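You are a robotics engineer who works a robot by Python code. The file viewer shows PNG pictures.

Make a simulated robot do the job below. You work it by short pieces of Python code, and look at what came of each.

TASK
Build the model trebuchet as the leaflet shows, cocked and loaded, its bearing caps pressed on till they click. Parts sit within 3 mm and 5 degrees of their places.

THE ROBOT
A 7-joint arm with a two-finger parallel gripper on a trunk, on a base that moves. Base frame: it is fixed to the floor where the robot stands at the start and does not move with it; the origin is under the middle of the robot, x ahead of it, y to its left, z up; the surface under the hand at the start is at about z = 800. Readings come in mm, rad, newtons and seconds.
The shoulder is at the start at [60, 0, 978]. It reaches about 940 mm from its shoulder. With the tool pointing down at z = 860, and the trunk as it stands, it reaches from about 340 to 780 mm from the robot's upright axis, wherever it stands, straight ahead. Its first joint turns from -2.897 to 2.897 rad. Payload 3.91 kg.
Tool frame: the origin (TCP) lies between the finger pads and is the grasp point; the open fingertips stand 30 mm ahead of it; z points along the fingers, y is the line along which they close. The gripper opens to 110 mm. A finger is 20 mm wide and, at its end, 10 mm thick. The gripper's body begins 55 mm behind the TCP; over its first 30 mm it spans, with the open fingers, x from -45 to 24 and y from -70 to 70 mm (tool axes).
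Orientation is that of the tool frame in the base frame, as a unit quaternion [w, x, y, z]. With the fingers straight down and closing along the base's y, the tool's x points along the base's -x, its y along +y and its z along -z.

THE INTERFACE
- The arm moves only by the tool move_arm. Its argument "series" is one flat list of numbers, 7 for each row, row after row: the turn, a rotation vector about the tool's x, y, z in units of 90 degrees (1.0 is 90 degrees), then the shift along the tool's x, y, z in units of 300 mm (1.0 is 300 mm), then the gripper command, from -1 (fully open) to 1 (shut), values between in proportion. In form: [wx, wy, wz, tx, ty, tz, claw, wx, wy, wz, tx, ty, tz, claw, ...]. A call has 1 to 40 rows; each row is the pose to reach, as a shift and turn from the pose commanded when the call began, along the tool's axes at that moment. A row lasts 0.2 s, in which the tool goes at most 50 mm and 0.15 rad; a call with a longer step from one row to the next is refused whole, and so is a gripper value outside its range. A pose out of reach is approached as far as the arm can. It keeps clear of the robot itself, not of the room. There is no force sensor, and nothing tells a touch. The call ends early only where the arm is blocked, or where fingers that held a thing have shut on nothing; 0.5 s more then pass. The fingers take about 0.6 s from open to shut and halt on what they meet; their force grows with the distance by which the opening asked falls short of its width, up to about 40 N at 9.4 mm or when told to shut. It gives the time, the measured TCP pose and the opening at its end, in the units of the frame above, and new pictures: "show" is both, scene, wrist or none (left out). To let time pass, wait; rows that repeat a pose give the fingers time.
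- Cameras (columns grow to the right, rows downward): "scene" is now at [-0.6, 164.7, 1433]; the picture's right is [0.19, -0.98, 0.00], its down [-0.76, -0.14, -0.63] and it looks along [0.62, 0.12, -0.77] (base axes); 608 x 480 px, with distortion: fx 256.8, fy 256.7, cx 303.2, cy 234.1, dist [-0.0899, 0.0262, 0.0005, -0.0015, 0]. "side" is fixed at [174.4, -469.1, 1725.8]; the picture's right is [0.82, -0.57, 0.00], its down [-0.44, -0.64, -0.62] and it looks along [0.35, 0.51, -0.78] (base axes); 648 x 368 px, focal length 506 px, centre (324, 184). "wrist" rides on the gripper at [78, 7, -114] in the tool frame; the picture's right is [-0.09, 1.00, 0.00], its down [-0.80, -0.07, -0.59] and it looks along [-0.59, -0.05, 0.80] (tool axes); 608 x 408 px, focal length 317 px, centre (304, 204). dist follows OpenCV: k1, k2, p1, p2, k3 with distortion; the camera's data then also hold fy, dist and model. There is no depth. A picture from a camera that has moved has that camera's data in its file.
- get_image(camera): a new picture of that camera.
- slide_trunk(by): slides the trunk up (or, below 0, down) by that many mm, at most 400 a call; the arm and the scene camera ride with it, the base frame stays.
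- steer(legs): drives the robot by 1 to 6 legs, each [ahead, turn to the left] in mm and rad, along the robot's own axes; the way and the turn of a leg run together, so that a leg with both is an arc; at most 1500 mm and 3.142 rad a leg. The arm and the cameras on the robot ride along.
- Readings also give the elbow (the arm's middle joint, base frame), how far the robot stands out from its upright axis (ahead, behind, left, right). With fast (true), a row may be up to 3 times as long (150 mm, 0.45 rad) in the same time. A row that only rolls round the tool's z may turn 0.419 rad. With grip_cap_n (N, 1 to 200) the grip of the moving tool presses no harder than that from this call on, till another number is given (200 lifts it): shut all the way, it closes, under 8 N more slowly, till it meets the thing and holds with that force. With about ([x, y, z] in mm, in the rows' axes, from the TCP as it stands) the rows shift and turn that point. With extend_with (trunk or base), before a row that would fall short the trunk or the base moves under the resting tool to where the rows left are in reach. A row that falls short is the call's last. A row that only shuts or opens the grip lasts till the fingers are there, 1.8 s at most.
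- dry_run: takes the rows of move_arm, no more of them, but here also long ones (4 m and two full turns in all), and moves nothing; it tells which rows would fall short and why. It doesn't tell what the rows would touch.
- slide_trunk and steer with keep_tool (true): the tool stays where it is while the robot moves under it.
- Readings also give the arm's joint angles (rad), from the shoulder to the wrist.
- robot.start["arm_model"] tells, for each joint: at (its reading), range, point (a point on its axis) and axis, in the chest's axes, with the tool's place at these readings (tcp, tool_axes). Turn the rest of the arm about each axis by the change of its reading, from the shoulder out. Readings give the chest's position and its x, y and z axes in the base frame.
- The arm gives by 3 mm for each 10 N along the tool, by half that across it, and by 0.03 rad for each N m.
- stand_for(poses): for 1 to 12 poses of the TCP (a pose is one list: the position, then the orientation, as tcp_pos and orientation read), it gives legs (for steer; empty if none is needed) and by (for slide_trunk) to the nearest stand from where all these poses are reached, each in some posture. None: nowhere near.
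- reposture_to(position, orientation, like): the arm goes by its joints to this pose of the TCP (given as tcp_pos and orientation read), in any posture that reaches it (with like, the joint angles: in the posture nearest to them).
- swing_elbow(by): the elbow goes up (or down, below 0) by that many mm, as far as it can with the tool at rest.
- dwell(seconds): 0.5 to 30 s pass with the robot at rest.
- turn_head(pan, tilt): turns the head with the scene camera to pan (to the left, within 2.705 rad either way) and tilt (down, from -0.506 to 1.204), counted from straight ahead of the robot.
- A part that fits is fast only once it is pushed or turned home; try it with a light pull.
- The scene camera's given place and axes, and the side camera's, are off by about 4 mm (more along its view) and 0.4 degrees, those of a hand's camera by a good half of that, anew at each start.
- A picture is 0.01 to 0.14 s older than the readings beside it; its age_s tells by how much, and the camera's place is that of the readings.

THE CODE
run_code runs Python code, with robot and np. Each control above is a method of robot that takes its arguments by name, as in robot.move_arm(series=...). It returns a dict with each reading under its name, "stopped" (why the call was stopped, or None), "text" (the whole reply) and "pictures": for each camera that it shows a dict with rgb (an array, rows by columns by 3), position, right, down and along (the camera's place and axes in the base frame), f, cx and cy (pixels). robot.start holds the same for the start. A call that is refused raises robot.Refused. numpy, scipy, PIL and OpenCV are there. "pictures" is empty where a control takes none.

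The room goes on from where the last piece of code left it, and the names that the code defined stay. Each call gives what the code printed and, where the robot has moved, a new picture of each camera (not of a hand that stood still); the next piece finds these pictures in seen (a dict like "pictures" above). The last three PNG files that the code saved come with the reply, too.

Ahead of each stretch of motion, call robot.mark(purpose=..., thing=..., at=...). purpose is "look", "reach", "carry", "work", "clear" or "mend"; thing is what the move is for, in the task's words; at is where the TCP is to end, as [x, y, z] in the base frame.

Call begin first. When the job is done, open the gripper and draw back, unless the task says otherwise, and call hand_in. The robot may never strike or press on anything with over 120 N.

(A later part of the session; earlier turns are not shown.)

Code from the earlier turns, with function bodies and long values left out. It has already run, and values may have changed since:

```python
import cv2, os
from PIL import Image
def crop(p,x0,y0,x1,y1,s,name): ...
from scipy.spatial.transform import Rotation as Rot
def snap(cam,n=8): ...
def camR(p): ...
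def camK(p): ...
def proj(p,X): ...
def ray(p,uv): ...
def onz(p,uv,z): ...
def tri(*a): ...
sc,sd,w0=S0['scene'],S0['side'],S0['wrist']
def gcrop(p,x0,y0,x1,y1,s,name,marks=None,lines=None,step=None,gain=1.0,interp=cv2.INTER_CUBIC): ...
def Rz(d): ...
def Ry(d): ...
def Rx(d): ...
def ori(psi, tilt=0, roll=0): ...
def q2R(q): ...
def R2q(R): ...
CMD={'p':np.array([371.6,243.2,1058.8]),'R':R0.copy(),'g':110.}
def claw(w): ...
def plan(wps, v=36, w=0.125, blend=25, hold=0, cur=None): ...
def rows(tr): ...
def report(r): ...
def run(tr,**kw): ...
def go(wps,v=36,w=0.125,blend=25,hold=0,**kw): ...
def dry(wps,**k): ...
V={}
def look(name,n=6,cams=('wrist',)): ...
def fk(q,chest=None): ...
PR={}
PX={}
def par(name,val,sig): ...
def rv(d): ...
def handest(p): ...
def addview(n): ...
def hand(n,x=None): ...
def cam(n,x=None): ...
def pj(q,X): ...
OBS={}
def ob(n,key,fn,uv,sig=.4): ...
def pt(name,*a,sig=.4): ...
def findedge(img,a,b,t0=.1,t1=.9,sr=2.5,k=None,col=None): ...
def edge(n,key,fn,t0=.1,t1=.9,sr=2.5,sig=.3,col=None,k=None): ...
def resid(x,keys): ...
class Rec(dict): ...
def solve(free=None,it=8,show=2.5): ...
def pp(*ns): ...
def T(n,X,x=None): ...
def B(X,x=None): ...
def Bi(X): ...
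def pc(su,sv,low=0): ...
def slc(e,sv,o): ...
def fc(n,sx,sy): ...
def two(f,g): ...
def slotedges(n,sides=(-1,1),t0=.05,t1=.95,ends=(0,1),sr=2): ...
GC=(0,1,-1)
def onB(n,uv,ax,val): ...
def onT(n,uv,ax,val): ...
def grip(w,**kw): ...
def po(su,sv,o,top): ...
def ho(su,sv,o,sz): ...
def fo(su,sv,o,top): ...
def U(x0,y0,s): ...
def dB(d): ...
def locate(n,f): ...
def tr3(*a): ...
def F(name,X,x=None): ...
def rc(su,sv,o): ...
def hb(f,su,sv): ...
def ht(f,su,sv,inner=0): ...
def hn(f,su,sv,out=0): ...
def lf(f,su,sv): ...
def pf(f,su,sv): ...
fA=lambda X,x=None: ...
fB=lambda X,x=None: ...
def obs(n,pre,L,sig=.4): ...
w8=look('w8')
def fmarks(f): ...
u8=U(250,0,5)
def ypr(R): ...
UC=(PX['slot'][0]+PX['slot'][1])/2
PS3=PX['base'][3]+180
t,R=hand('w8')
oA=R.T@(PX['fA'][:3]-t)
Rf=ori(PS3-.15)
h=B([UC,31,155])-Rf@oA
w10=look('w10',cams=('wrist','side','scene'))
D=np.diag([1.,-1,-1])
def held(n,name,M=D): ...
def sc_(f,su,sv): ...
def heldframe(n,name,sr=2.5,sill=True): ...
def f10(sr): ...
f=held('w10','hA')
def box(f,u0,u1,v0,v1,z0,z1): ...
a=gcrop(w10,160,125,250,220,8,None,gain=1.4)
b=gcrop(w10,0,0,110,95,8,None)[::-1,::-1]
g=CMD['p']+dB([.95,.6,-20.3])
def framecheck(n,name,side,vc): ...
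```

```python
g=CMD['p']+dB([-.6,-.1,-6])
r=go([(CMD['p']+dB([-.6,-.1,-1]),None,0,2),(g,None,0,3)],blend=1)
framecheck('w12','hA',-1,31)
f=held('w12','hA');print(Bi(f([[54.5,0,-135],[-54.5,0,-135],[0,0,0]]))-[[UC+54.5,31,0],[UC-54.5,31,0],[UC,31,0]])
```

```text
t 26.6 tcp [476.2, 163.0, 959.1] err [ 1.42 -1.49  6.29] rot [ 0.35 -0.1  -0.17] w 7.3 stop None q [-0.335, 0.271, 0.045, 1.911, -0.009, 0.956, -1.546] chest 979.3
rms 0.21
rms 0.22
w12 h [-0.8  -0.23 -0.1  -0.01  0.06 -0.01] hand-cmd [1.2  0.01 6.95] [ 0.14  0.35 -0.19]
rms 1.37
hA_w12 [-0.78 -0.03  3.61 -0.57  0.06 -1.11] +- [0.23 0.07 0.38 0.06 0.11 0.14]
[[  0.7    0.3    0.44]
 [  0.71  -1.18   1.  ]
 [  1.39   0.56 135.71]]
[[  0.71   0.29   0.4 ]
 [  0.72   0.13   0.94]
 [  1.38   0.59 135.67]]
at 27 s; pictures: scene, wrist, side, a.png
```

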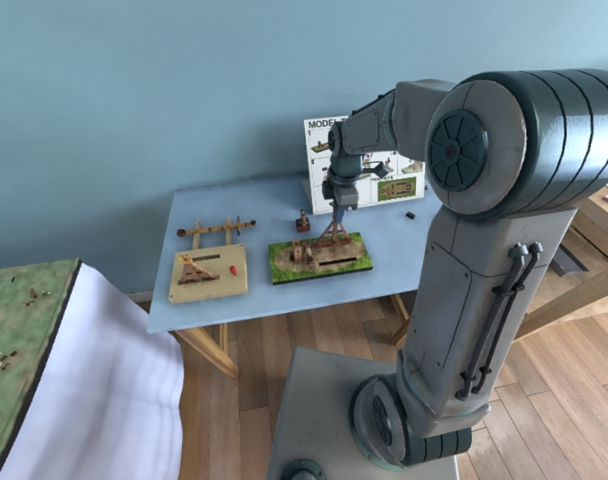

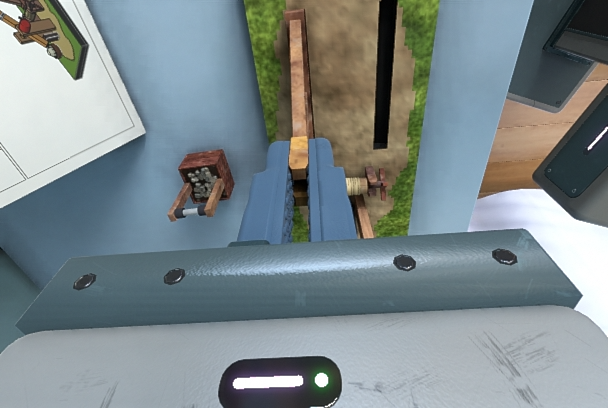

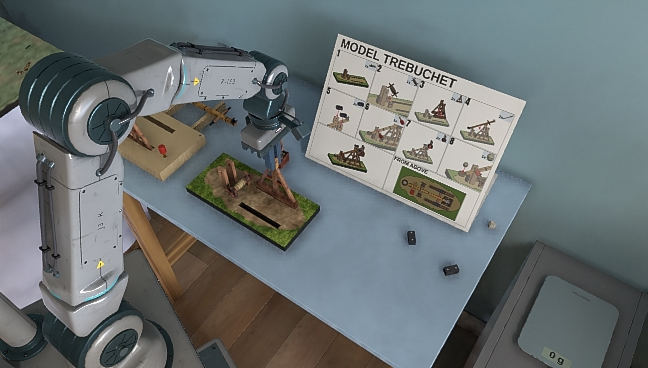

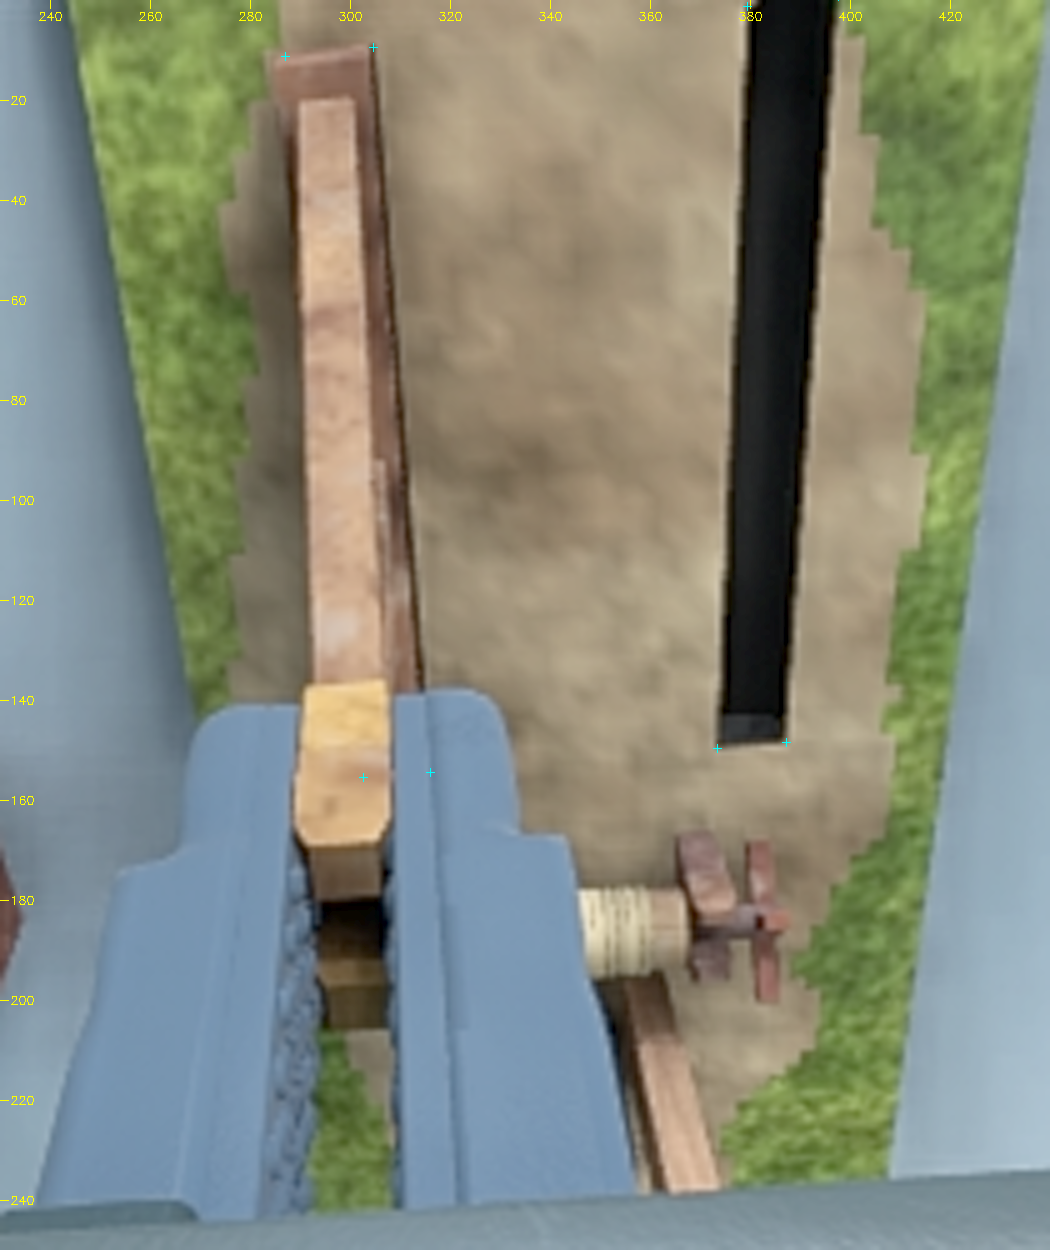

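```python
RB=lambda:Rz(PX['base'][3])
def toolfor(name,Xobj,Xb,Robj,M=D):
    # tool pose that puts the held thing's point Xobj at Xb (model frame), thing's axes Robj (model frame)
    Ro=RB()@Robj;Rt=Ro@(rv(PX[name][3:])@M).T
    return B(Xb)-Ro@np.array(Xobj,float)-Rt@PX[name][:3],Rt
def fpose(name,vc,d,k):
    p,R=toolfor(name,[-55,-6,-135.8],np.array([UC-55.1,vc-6.1,0])+d,Rz(.15)@Ry(-1.5*k)@Rx(3*k));return (p,R,0)
print(Ry(-1.5)@Rx(3)@np.array([110,0,0]),Ry(-1.5)@Rx(3)@np.array([0,12,0]))
seq=[([1,.4,1.5],0),([2,1,3],.5),([2.5,1.5,2.5],1),([2.5,1.5,1],1),([2.5,1.5,-.8],1),([2.3,.6,-1.2],1),([2,-.4,-1.3],1),([1.6,-1.3,-1.5],1),([1.2,-2,-1.9],1),([.4,-2,-2.8],1),([-.6,-1.6,-3.2],1),([-1.6,-1.2,-3.4],1)]
robot.mark(purpose='mend',thing='far A-frame',at=list(fpose('hA',31,np.array([0,0,-12.5]),0)[0]))
r=run([fpose('hA',31,np.array(d),k) for d,k in seq])
framecheck('w13','hA',-1,31)
f=held('w13','hA');print(Bi(f([[55,0,-135.8],[-55,0,-135.8],[0,0,0]]))-[[UC+55,31,0],[UC-55,31,0],[UC,31,0]])
```

```text
[109.96   0.     2.88] [-0.02 11.98  0.63]
t 29.4 tcp [464.5, 167.2, 959.7] err [0.17 0.73 1.67] rot [-0.49 -0.15 -0.07] w 7.3 stop None q [-0.365, 0.225, 0.047, 1.979, -0.061, 0.885, -1.482] chest 978.7
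rms 0.2
rms 0.2
w13 h [-0.09 -0.56 -0.5  -0.04  0.   -0.01] hand-cmd [0.5  0.37 0.78] [-0.13 -0.51 -0.1 ]
rms 0.79
hA_w13 [-0.91 -0.1   3.84  0.06  0.12  0.2 ] +- [0.23 0.07 0.38 0.06 0.11 0.15]
[[ -0.06  -0.79   1.73]
 [  0.01   0.29  -2.11]
 [ -4.85  -7.86 134.51]]
[[ -0.03  -1.06   1.07]
 [  0.04  -1.16  -2.78]
 [ -4.74  -7.92 134.69]]
at 29 s; pictures: scene, wrist, side, a.png
```

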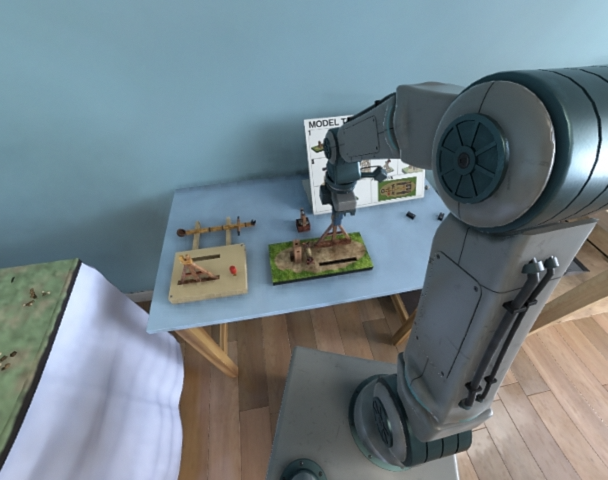

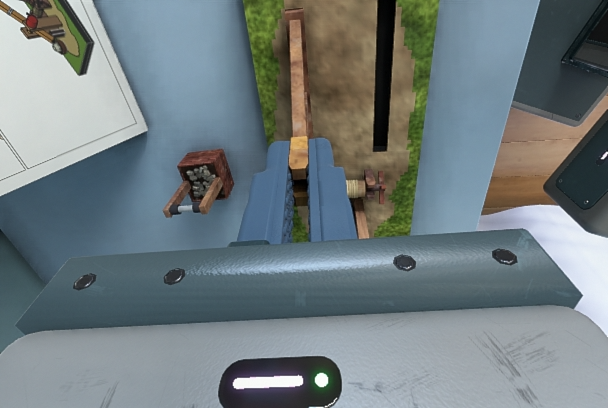

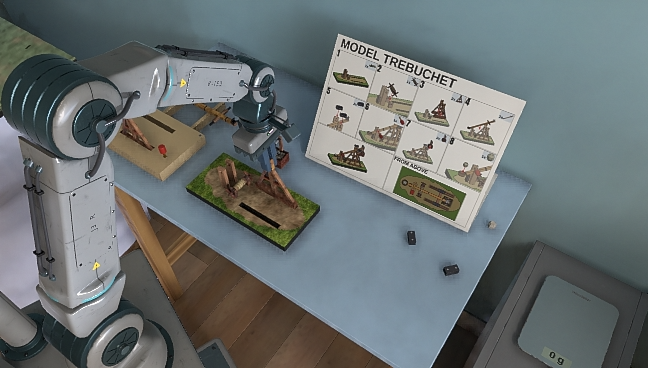

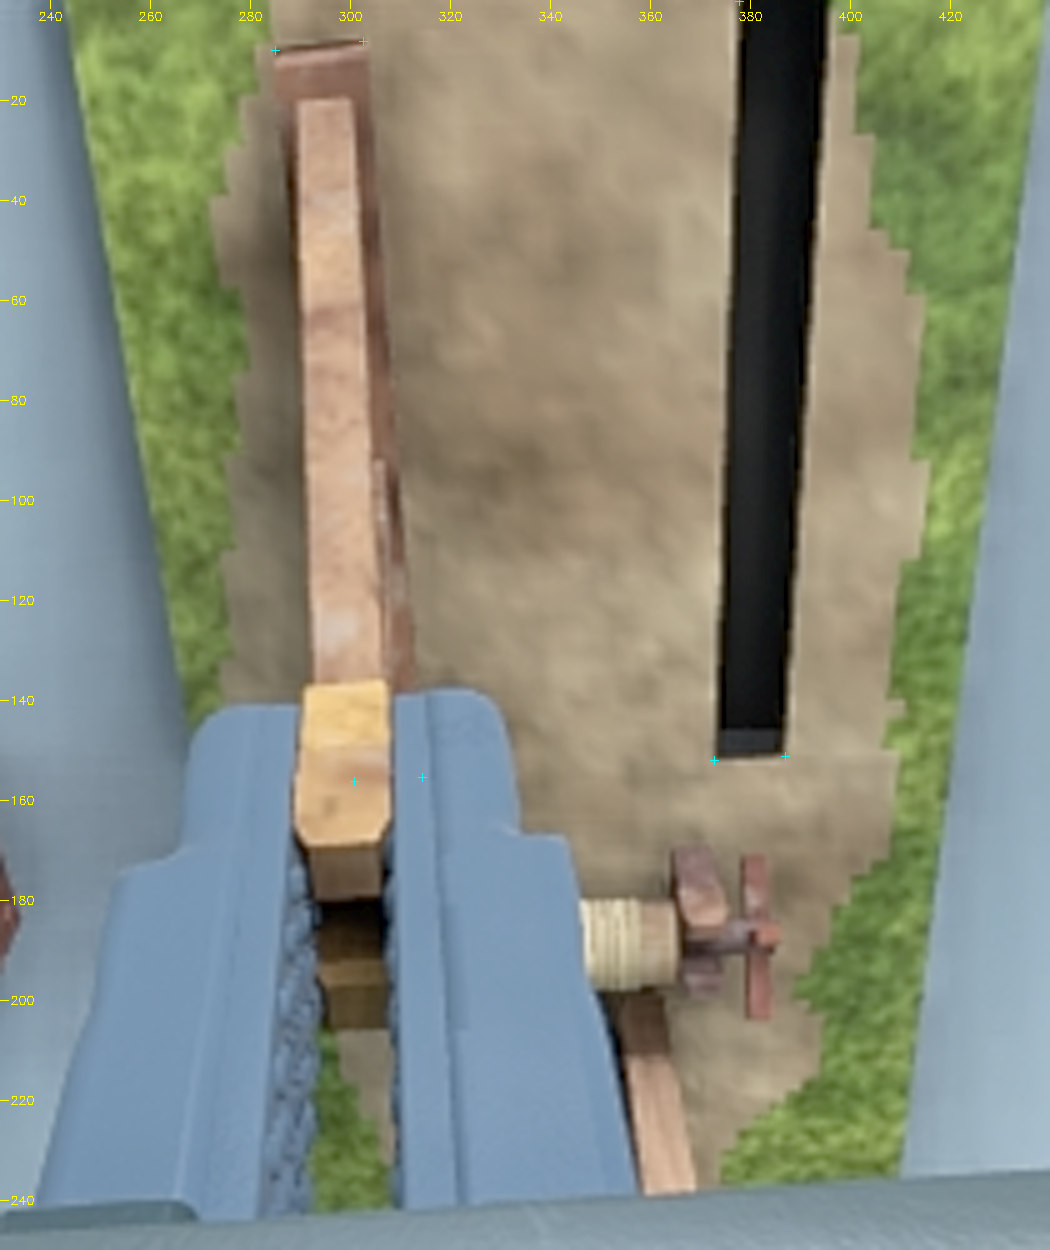

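```python
seq=[([-1.4,-1.1,-3.6],.7),([-1.2,-1,-3.9],.35),([-1,-.9,-4.2],0),([-.6,-.7,-6.5],0),([-.3,-.6,-9],0)]
r=run([fpose('hA',31,np.array(d),k) for d,k in seq])
if r['tcp_pos'][2]-CMD['p'][2]<3.5:
    robot.mark(purpose='work',thing='far A-frame',at=list(fpose('hA',31,np.array([0,0,-12.5]),0)[0]))
    r=run([fpose('hA',31,np.array(d),0) for d in([-.2,-.6,-12],[-.2,-.6,-15],[-.2,-.6,-17])])
framecheck('w14','hA',-1,31)
```

```text
t 30.6 tcp [474.2, 165.3, 949.0] err [ 0.71  0.65 -1.9 ] rot [0.11 0.06 0.21] w 7.3 stop None q [-0.335, 0.279, 0.051, 1.93, -0.016, 0.93, -1.538] chest 978.6
t 31.5 tcp [474.2, 165.4, 948.7] err [0.67 0.84 5.8 ] rot [-0.05  0.03  0.21] w 7.3 stop None q [-0.335, 0.283, 0.051, 1.932, -0.017, 0.925, -1.538] chest 977.8
rms 0.19
rms 0.19
w14 h [-0.18 -0.42 -0.24 -0.03  0.01 -0.02] hand-cmd [-0.15  0.07  5.22] [-0.13 -0.03  0.13]
rms 0.69
hA_w14 [-0.87 -0.09  3.74 -0.04  0.23  0.1 ] +- [0.23 0.07 0.38 0.06 0.11 0.14]
[[ -0.1   -0.37 -10.88]
 [ -0.1    0.08 -11.24]
 [ -0.54  -0.46 123.94]]
at 32 s; pictures: scene, wrist, side, a.png
```

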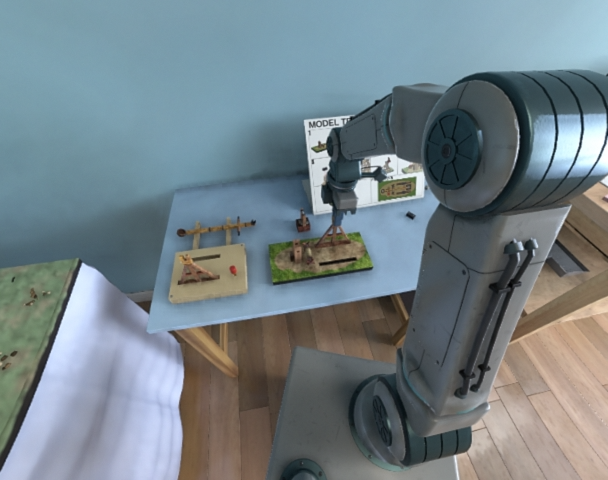

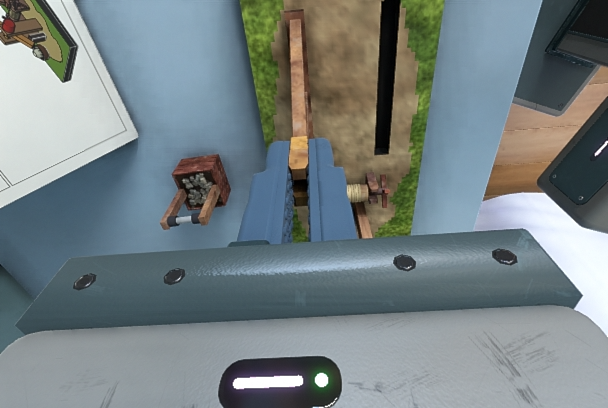

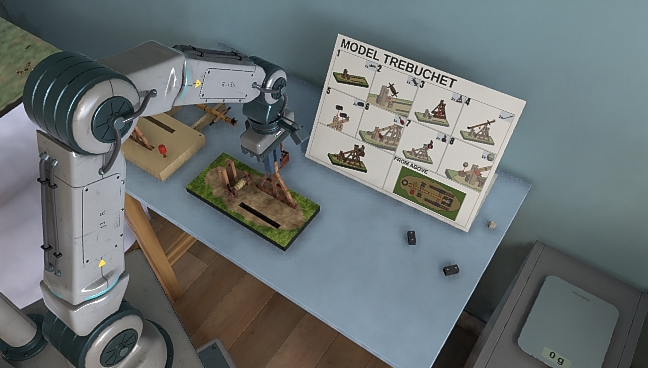

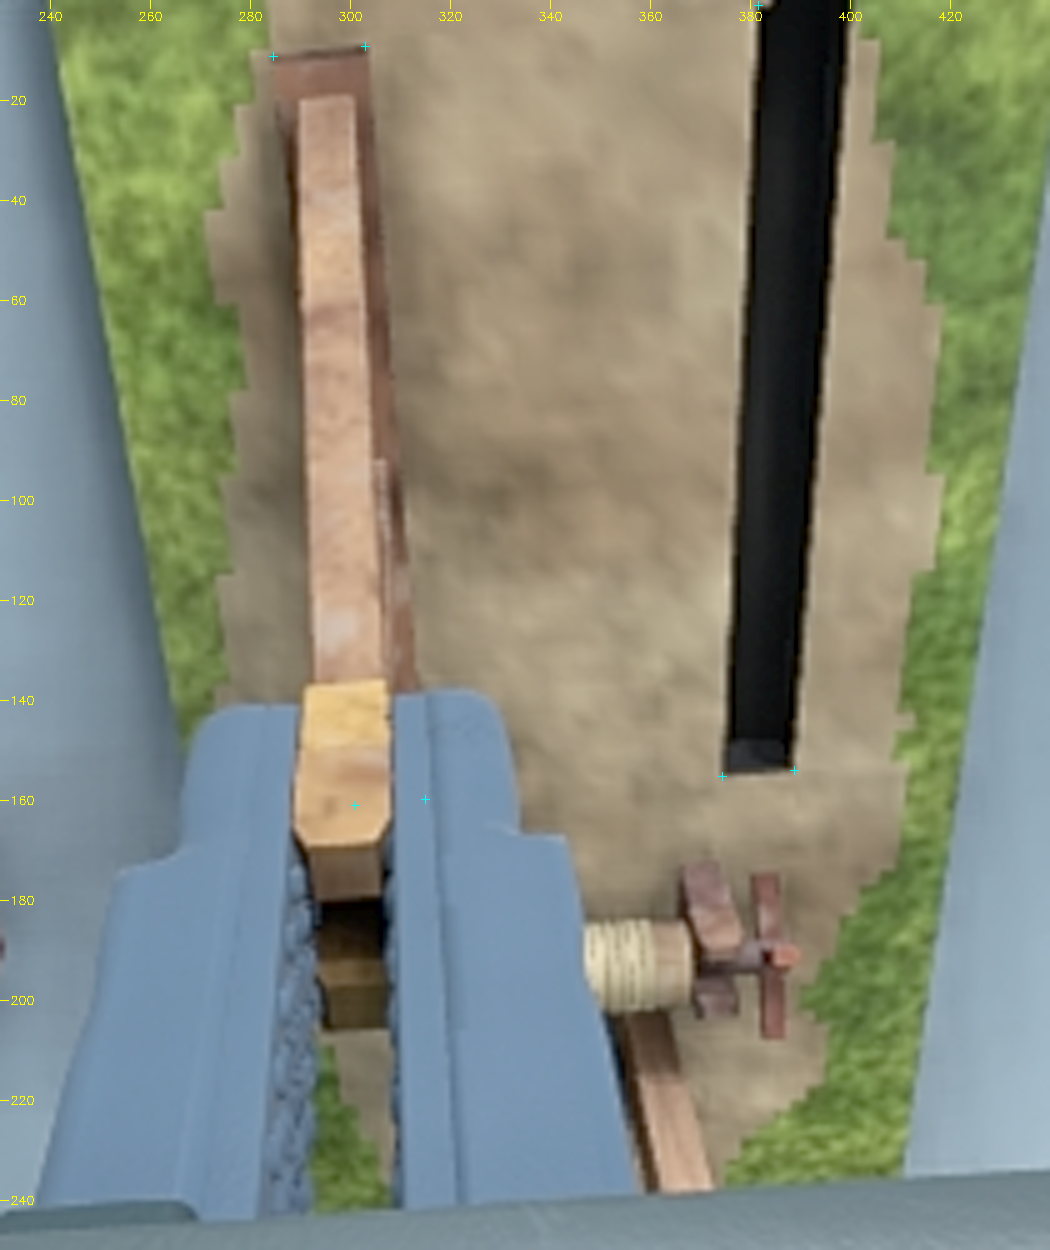

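```python
p,R,_=fpose('hA',31,np.array([-.2,-.6,-12.5]),0)
robot.mark(purpose='clear',thing='far A-frame',at=list(p+[0,0,50]))
r=run([(p,R,0)]);r=grip(24)
g=PX['fB'][:3]+dB([.3,.2,4.2]);Rg=ori(PX['fB'][3]+180-.15)
robot.mark(purpose='reach',thing='near A-frame',at=list(g))
r=go([(p+[0,0,55],R,24,25),(B([-140,0,200]),Rg,28),(g+[0,0,58],Rg,28),(g,Rg,24,16)],blend=22)
w15=look('w15');addview('w15')
t,R=hand('w15');print(R.T@(PX['fB'][:3]-t))
gcrop(cam('w15'),200,0,400,250,5,'a.png',marks=fmarks(fB))
```

```text
t 32.0 tcp [474.2, 165.5, 948.7] err [0.67 0.94 1.3 ] rot [-0.05  0.03  0.21] w 7.3 stop None q [-0.335, 0.281, 0.052, 1.932, -0.019, 0.927, -1.536] chest 977.4
t 32.7 tcp [472.9, 165.6, 946.9] err [-0.63  1.04 -0.5 ] rot [-0.05  0.03  0.21] w 24.3 stop None q [-0.335, 0.283, 0.052, 1.934, -0.019, 0.922, -1.536] chest 978.2
t 36.8 tcp [280.8, 502.8, 947.4] err [ 0.18  0.33 -0.58] rot [-0.13 -0.19 -0.13] w 24.3 stop None q [-0.976, 0.539, 0.262, 1.545, -0.157, 1.079, -0.654] chest 978.0
[0.5  0.32 3.93]
at 37 s; pictures: scene, wrist, side, a.png
```

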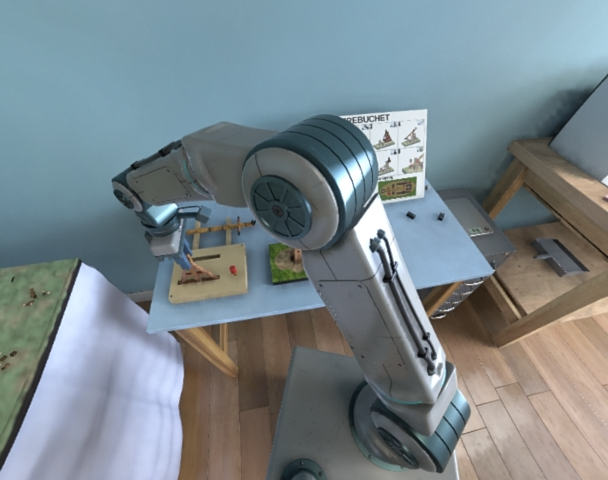

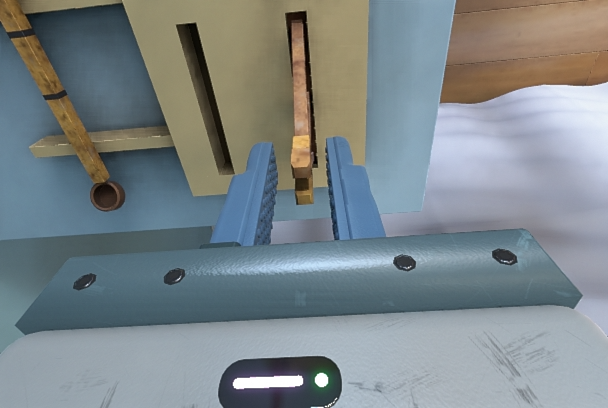

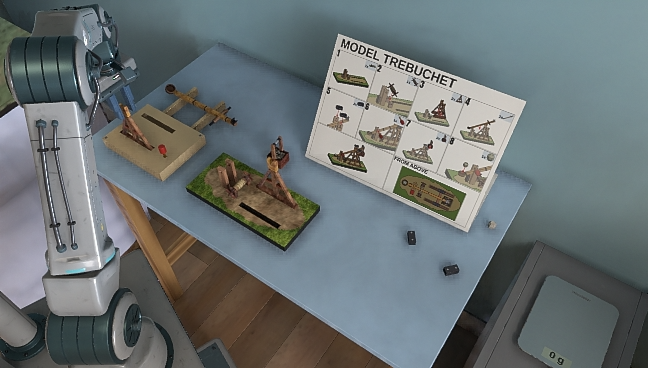

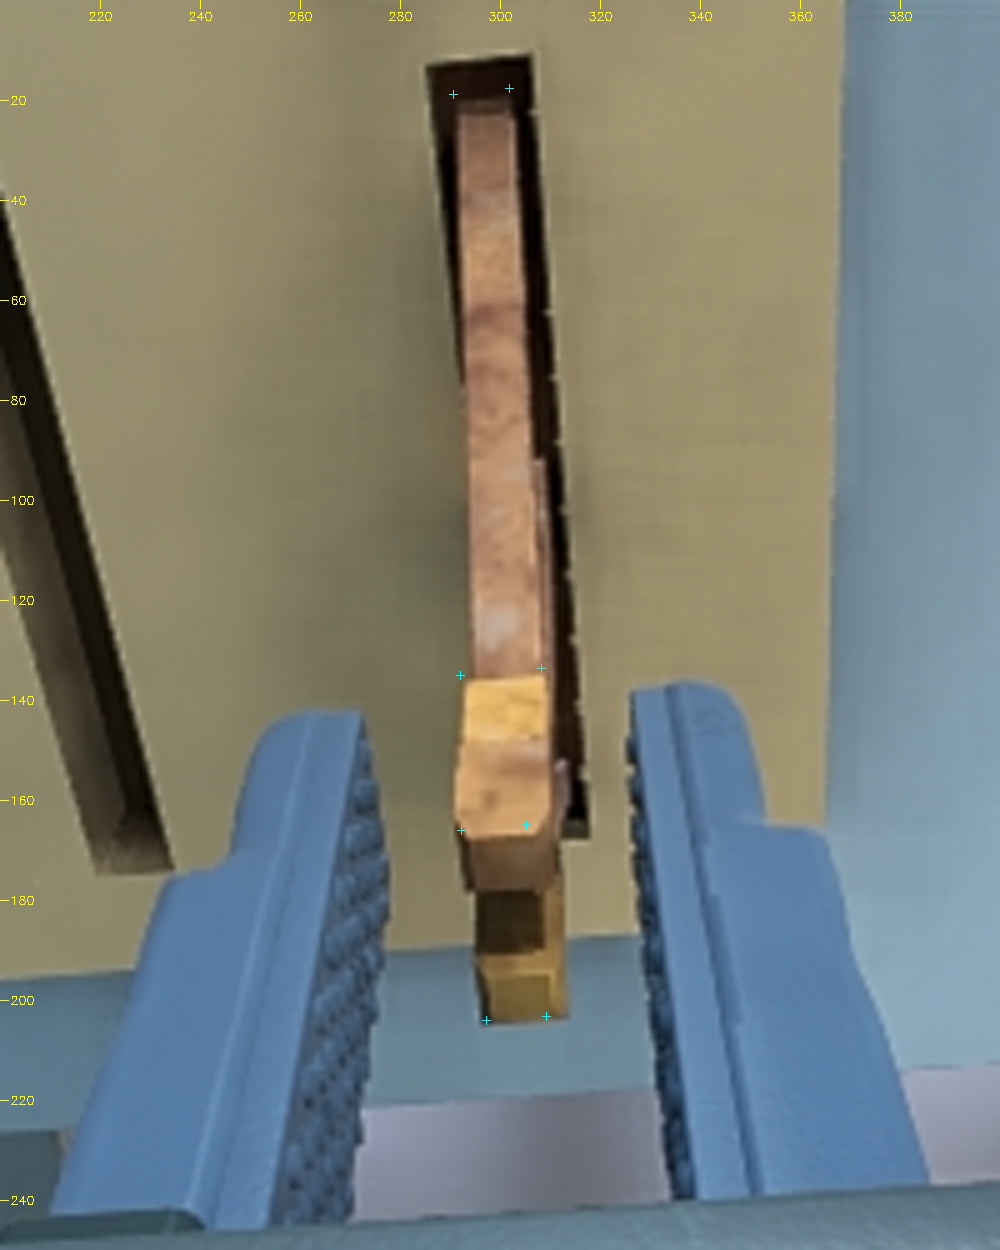

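```python
r=grip(0)
par('hB',[-.3,-.08,4.0,-.1,-.1,-.1],np.array([.5,.2,.5,.2,.3,.2]))
p,R,_=fpose('hB',-31,np.array([2.5,1.5,14]),1)
if 6<r['gripper_width']<9:
    robot.mark(purpose='carry',thing='near A-frame',at=list(fpose('hB',-31,np.array([0,0,-12]),0)[0]))
    r=go([(CMD['p']+[0,0,35],None,0,14),(CMD['p']+[0,0,105],None,0),(B([-200,-34,232]),None,0),(B([20,-38,228]),R,0),(p+[0,0,25],R,0,25),(p,R,0,14)],blend=20)
    w16=look('w16',cams=('wrist','side','scene'));addview('w16')
    par('fA2',list(B([UC,31,123.9]))+[PX['base'][3],0,0],np.array([.5,.5,.5,.2,.5,.1]));fA2=lambda X,x=None:F('fA2',X,x)
    gcrop(cam('w16'),150,0,400,250,5,'a.png',marks=[slc(e,s,o)(PX) for e in(0,1) for s in(-1,1) for o in(-1,1)]+fmarks(fA2),gain=1.5)
```

```text
t 37.3 tcp [280.7, 503.0, 947.2] err [ 0.08  0.53 -0.78] rot [-0.13 -0.19 -0.13] w 7.2 stop None q [-0.976, 0.541, 0.262, 1.543, -0.157, 1.08, -0.654] chest 978.0
t 41.8 tcp [410.6, 141.7, 975.3] err [ 0.44 -0.32 -0.46] rot [-0.21 -0.02 -0.06] w 7.1 stop None q [-0.386, 0.063, 0.017, 2.135, -0.044, 0.894, -1.503] chest 978.0
at 42 s; pictures: scene, wrist, side, a.png
```

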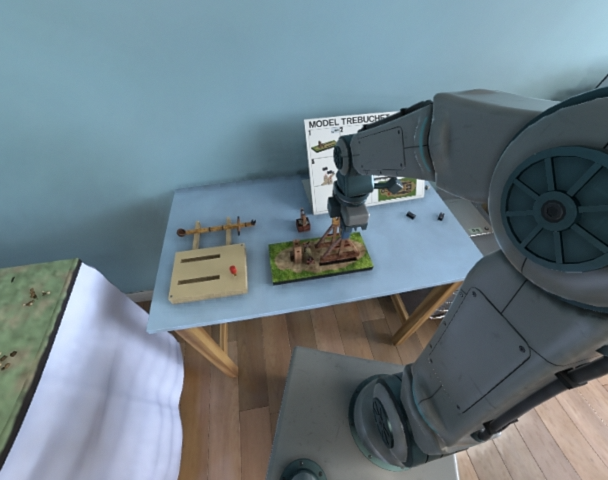

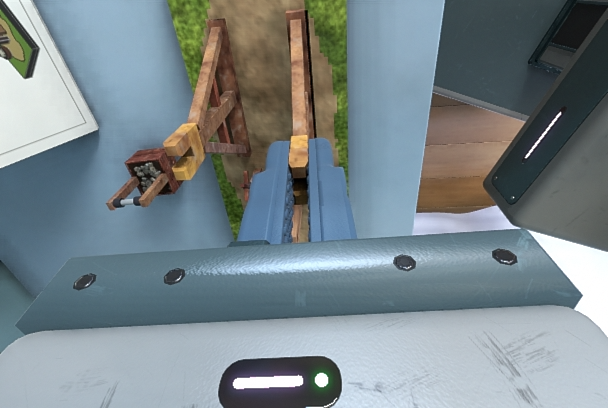

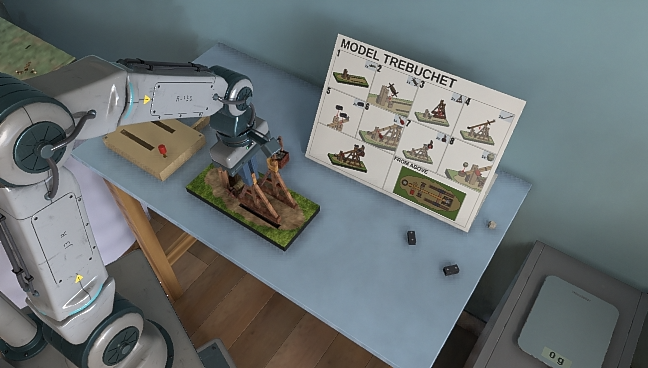

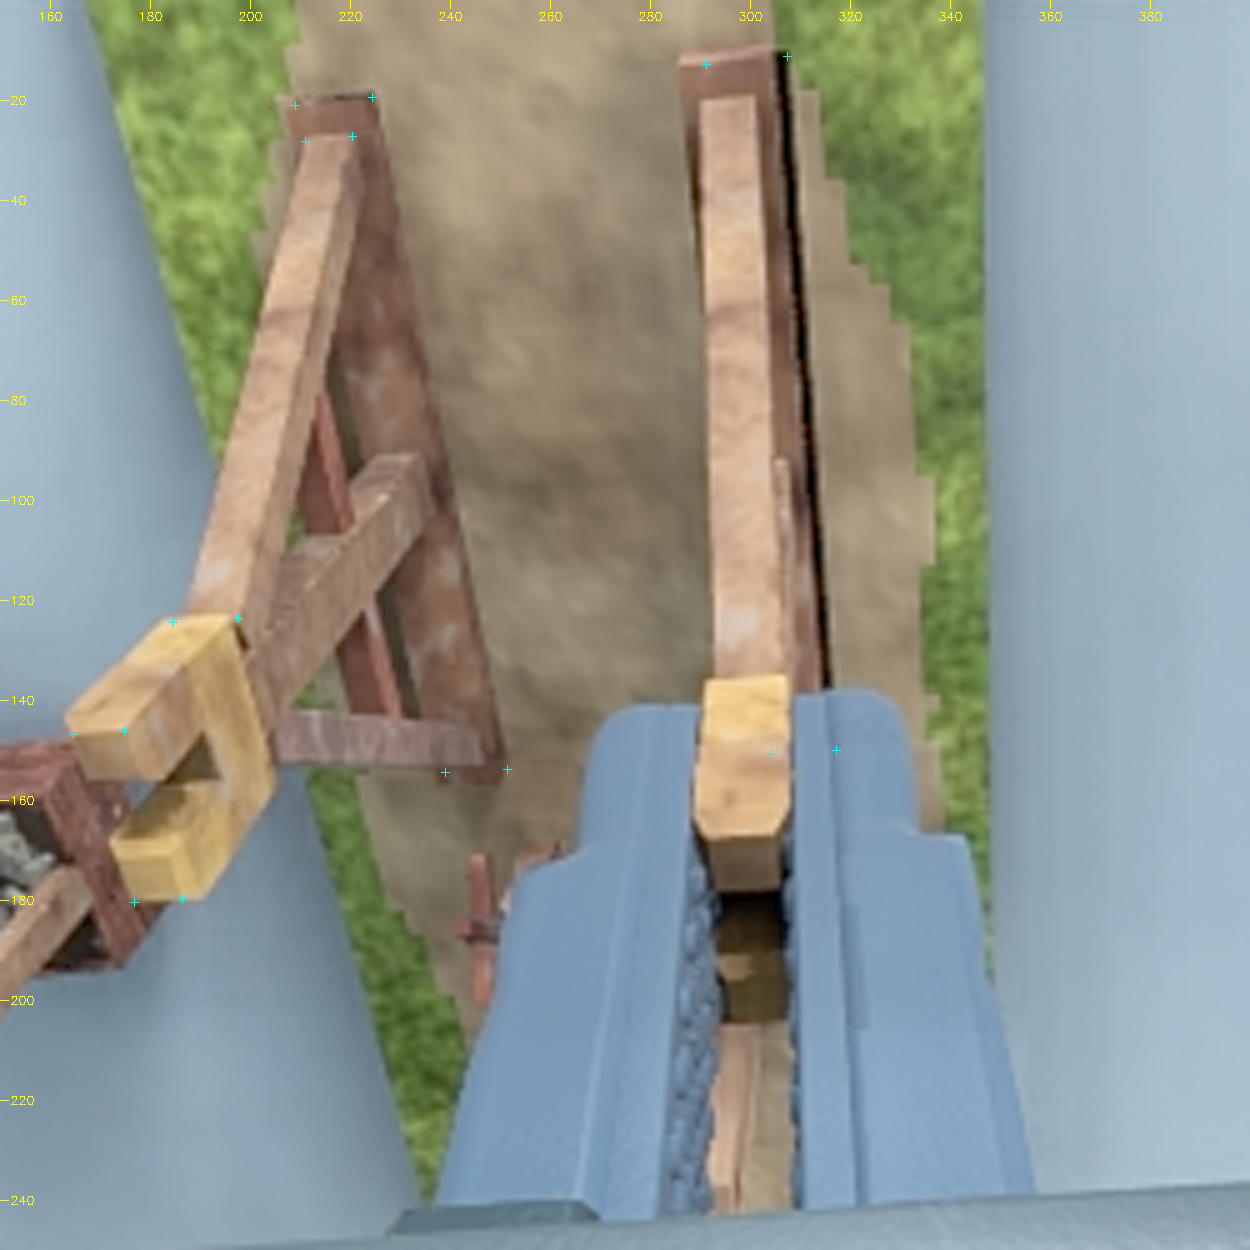

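```python
RES=.4
GU,GV=np.meshgrid(np.arange(-146,146,RES),np.arange(-68,68,RES))
def ortho(n):
    u=pj(cam(n),B(np.c_[GU.ravel(),GV.ravel(),np.zeros(GU.size)]))-.5
    return cv2.remap(V[n]['rgbf'].astype(np.float32),u[:,0].reshape(GU.shape).astype(np.float32),u[:,1].reshape(GU.shape).astype(np.float32),cv2.INTER_CUBIC,borderValue=(0,0,0))
def bp(im):
    l=np.log(np.clip(im,0,255)+15);return cv2.GaussianBlur(l,(0,0),1.5)-cv2.GaussianBlur(l,(0,0),7)
REF={n:bp(ortho(n)) for n in('w4','w5','w0','w1','w10')}
def texobs(n,sr=12,thr=.8):
    for k in[k for k in OBS if k[0]==n and k[1]=='tex']: del OBS[k]
    o=bp(ortho(n));hw=16;X=[];Y=[]
    for i in range(hw+sr,GU.shape[0]-hw-sr,16):
        for j in range(hw+sr,GU.shape[1]-hw-sr,16):
            win=o[i-hw-sr:i+hw+sr+1,j-hw-sr:j+hw+sr+1]
            if win.std()<.01: continue
            for rn,ref in REF.items():
                if rn==n: continue
                tp=ref[i-hw:i+hw+1,j-hw:j+hw+1]
                if tp.std()<.01: continue
                m=cv2.matchTemplate(win,tp,cv2.TM_CCOEFF_NORMED);a,b=np.unravel_index(m.argmax(),m.shape)
                if m[a,b]<thr or min(a,b)<1 or max(a,b)>2*sr-1: continue
                Hh=np.array([[m[a,b+1]+m[a,b-1]-2*m[a,b],(m[a+1,b+1]+m[a-1,b-1]-m[a+1,b-1]-m[a-1,b+1])/4],[0,m[a+1,b]+m[a-1,b]-2*m[a,b]]]);Hh[1,0]=Hh[0,1];ev=np.linalg.eigvalsh(Hh)
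                if ev[1]>.3*ev[0]: continue
                d=-np.linalg.solve(Hh,[(m[a,b+1]-m[a,b-1])/2,(m[a+1,b]-m[a-1,b])/2])
                X.append([GU[i,j],GV[i,j],0]);Y.append([GU[i,j]+(b-sr+d[0])*RES,GV[i,j]+(a-sr+d[1])*RES,0]);break
    if len(X)<4: print('few matches',len(X));return
    X=np.array(X);Y=np.array(Y);d=Y-X;md=np.median(d,0);ok=np.linalg.norm(d-md,axis=1)<1.0;X=X[ok];Y=Y[ok]
    print(n,'tex',ok.sum(),'of',len(ok),'shift',md[:2],'sd',d[ok].std(0)[:2])
    OBS[(n,'tex')]=('p',lambda x,X=X:B(X,x),pj(cam(n),B(Y)),.3*max(1,(len(X)/20)**.5))
def loc(n): locate(n,lambda sr:texobs(n,12 if sr>3 else 6))
loc('w16')
heldframe('w16','hB',2.5,sill=False);solve(['hB']);pp('hB')
par('hA_',PX['hA'],np.array([.5,.2,.5,.2,.3,.2]));PR['hA_'][0][3:]=-.1;PR['hA_'][0][1]=-.08
for k in('se','ss','ss2'): OBS.pop(('w11',k),None)
heldframe('w11','hA_',2.5,sill=False);solve(['hA_']);pp('hA_','hA')
f=held('w16','hB');print(Bi(f([[55,0,-135.8],[-55,0,-135.8],[0,0,0]]))-[[UC+55,-31,0],[UC-55,-31,0],[UC,-31,0]])
```

```text
w16 tex 109 of 109 shift [ 0.54 -0.27] sd [0.21 0.18]
rms 0.31
w16 tex 119 of 120 shift [ 0.01 -0.05] sd [0.16 0.16]
rms 0.26
w16 h [ 0.02  0.48  0.32  0.01 -0.01 -0.02] hand-cmd [-0.02  0.4   0.32] [-0.09 -0.15 -0.16]
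rms 0.4
hB [-0.34 -0.1   4.15 -0.3  -0.12 -0.04] +- [0.22 0.07 0.37 0.09 0.11 0.18]
rms 0.39
hA_ [-0.81 -0.07  3.66 -0.13  0.07 -0.09] +- [0.22 0.07 0.36 0.09 0.11 0.18]
hA [-0.79 -0.06  3.66 -0.3   0.07 -0.42] +- [0.21 0.1  0.33 0.09 0.13 0.15]
[[  2.62   1.2   17.47]
 [  2.67   1.32  14.34]
 [ -1.22  -5.16 151.5 ]]
at 42 s; pictures: none, as the robot has not moved
```

```python
seq=[([2.5,1.5,9],1),([2.5,1.5,3],1),([2.5,1.5,-.8],1),([2.3,.6,-1.2],1),([2,-.4,-1.3],1),([1.6,-1.2,-1.5],1),([1.2,-1.8,-1.9],1),([.4,-1.8,-2.8],1),([-.6,-1.4,-3.2],1),([-1.6,-1,-3.4],1),([-1.7,-1,-3.4],1),([-1.4,-.9,-3.6],.7),([-1.2,-.8,-3.9],.35),([-1,-.6,-4.2],0),([-.6,-.4,-6.5],0),([-.2,-.2,-9],0)]
r=run([fpose('hB',-31,np.array(d),k) for d,k in seq])
if r['tcp_pos'][2]-CMD['p'][2]<3.5:
    robot.mark(purpose='work',thing='near A-frame',at=list(fpose('hB',-31,np.array([0,0,-12]),0)[0]))
    r=run([fpose('hB',-31,np.array(d),0) for d in([0,-.1,-13],[0,-.1,-17])])
w17=look('w17');addview('w17');loc('w17')
f=held('w17','hB');print(Bi(f([[55,0,-135.8],[-55,0,-135.8],[0,0,0]]))-[[UC+55,-31,0],[UC-55,-31,0],[UC,-31,0]])
gcrop(cam('w17'),130,0,400,250,5,'a.png',marks=fmarks(f)+fmarks(fA2),gain=1.5)
```

```text
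t 45.2 tcp [415.9, 142.2, 951.0] err [ 0.15 -0.87 -0.39] rot [-0.03  0.07 -0.01] w 7.1 stop None q [-0.367, 0.133, 0.017, 2.126, -0.007, 0.876, -1.548] chest 978.0
t 45.9 tcp [416.4, 144.1, 949.2] err [0.48 1.18 5.81] rot [ 0.04  0.17 -0.01] w 7.1 stop None q [-0.367, 0.141, 0.017, 2.124, -0.005, 0.873, -1.55] chest 977.8
w17 tex 103 of 103 shift [-0.56  0.36] sd [0.13 0.16]
rms 0.28
w17 tex 118 of 118 shift [-0.   -0.04] sd [0.13 0.14]
rms 0.25
w17 h [-0.13 -0.51 -0.06 -0.05 -0.   -0.04] hand-cmd [0.07 0.55 6.09] [-0.08  0.06 -0.06]
[[ -0.2    0.39 -10.97]
 [ -0.2    0.22 -10.85]
 [ -0.05   0.49 124.89]]
at 46 s; pictures: scene, wrist, side, a.png
```

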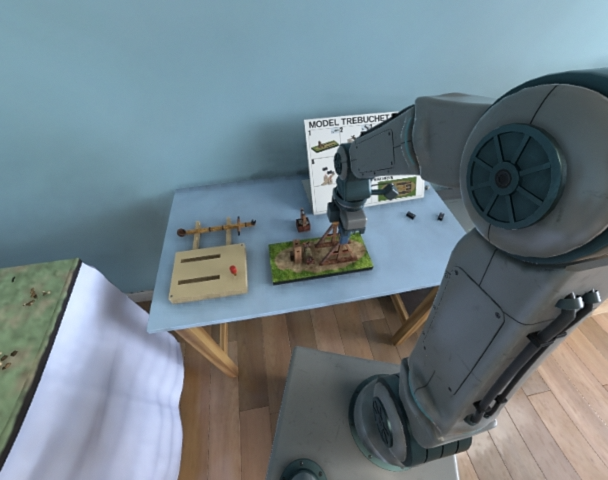

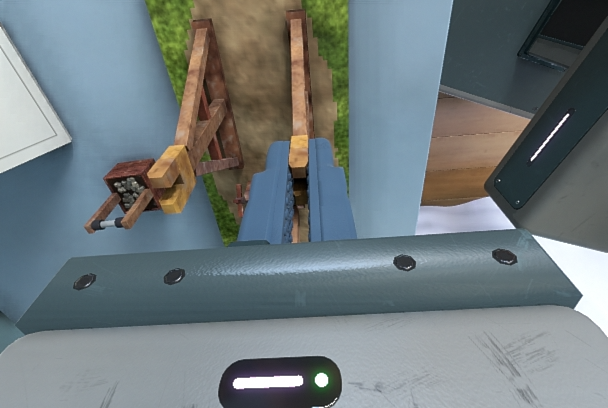

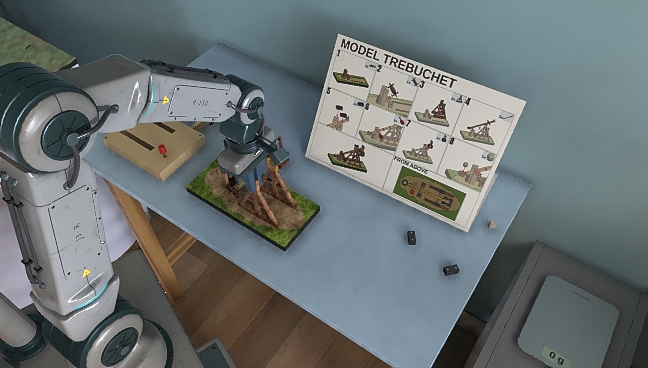

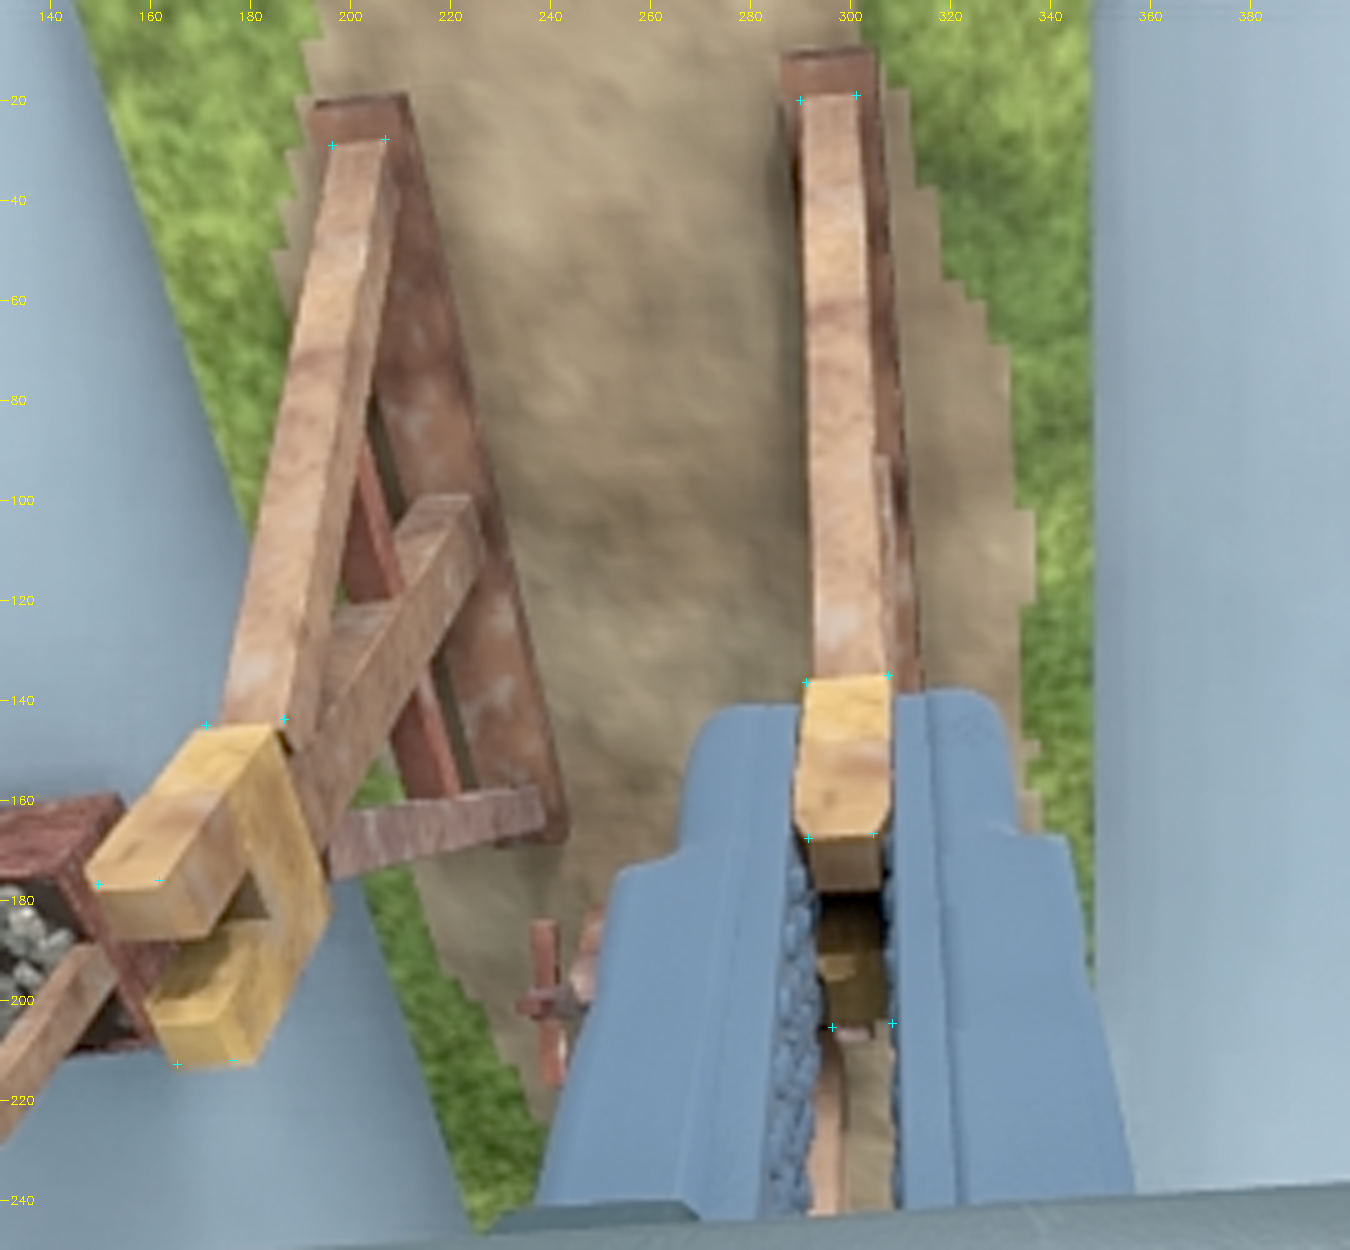

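```python
gcrop(w0,465,95,608,185,10,'a.png',gain=1.4)
a=gcrop(w8,95,0,215,215,5,None,gain=1.4);b=gcrop(w15,0,0,135,215,5,None,gain=1.4);Image.fromarray(np.hstack([a,b])).save('b.png')
gcrop(w17,135,135,210,220,14,'c.png')
```

```text
at 46 s; pictures: a.png, b.png, c.png
```

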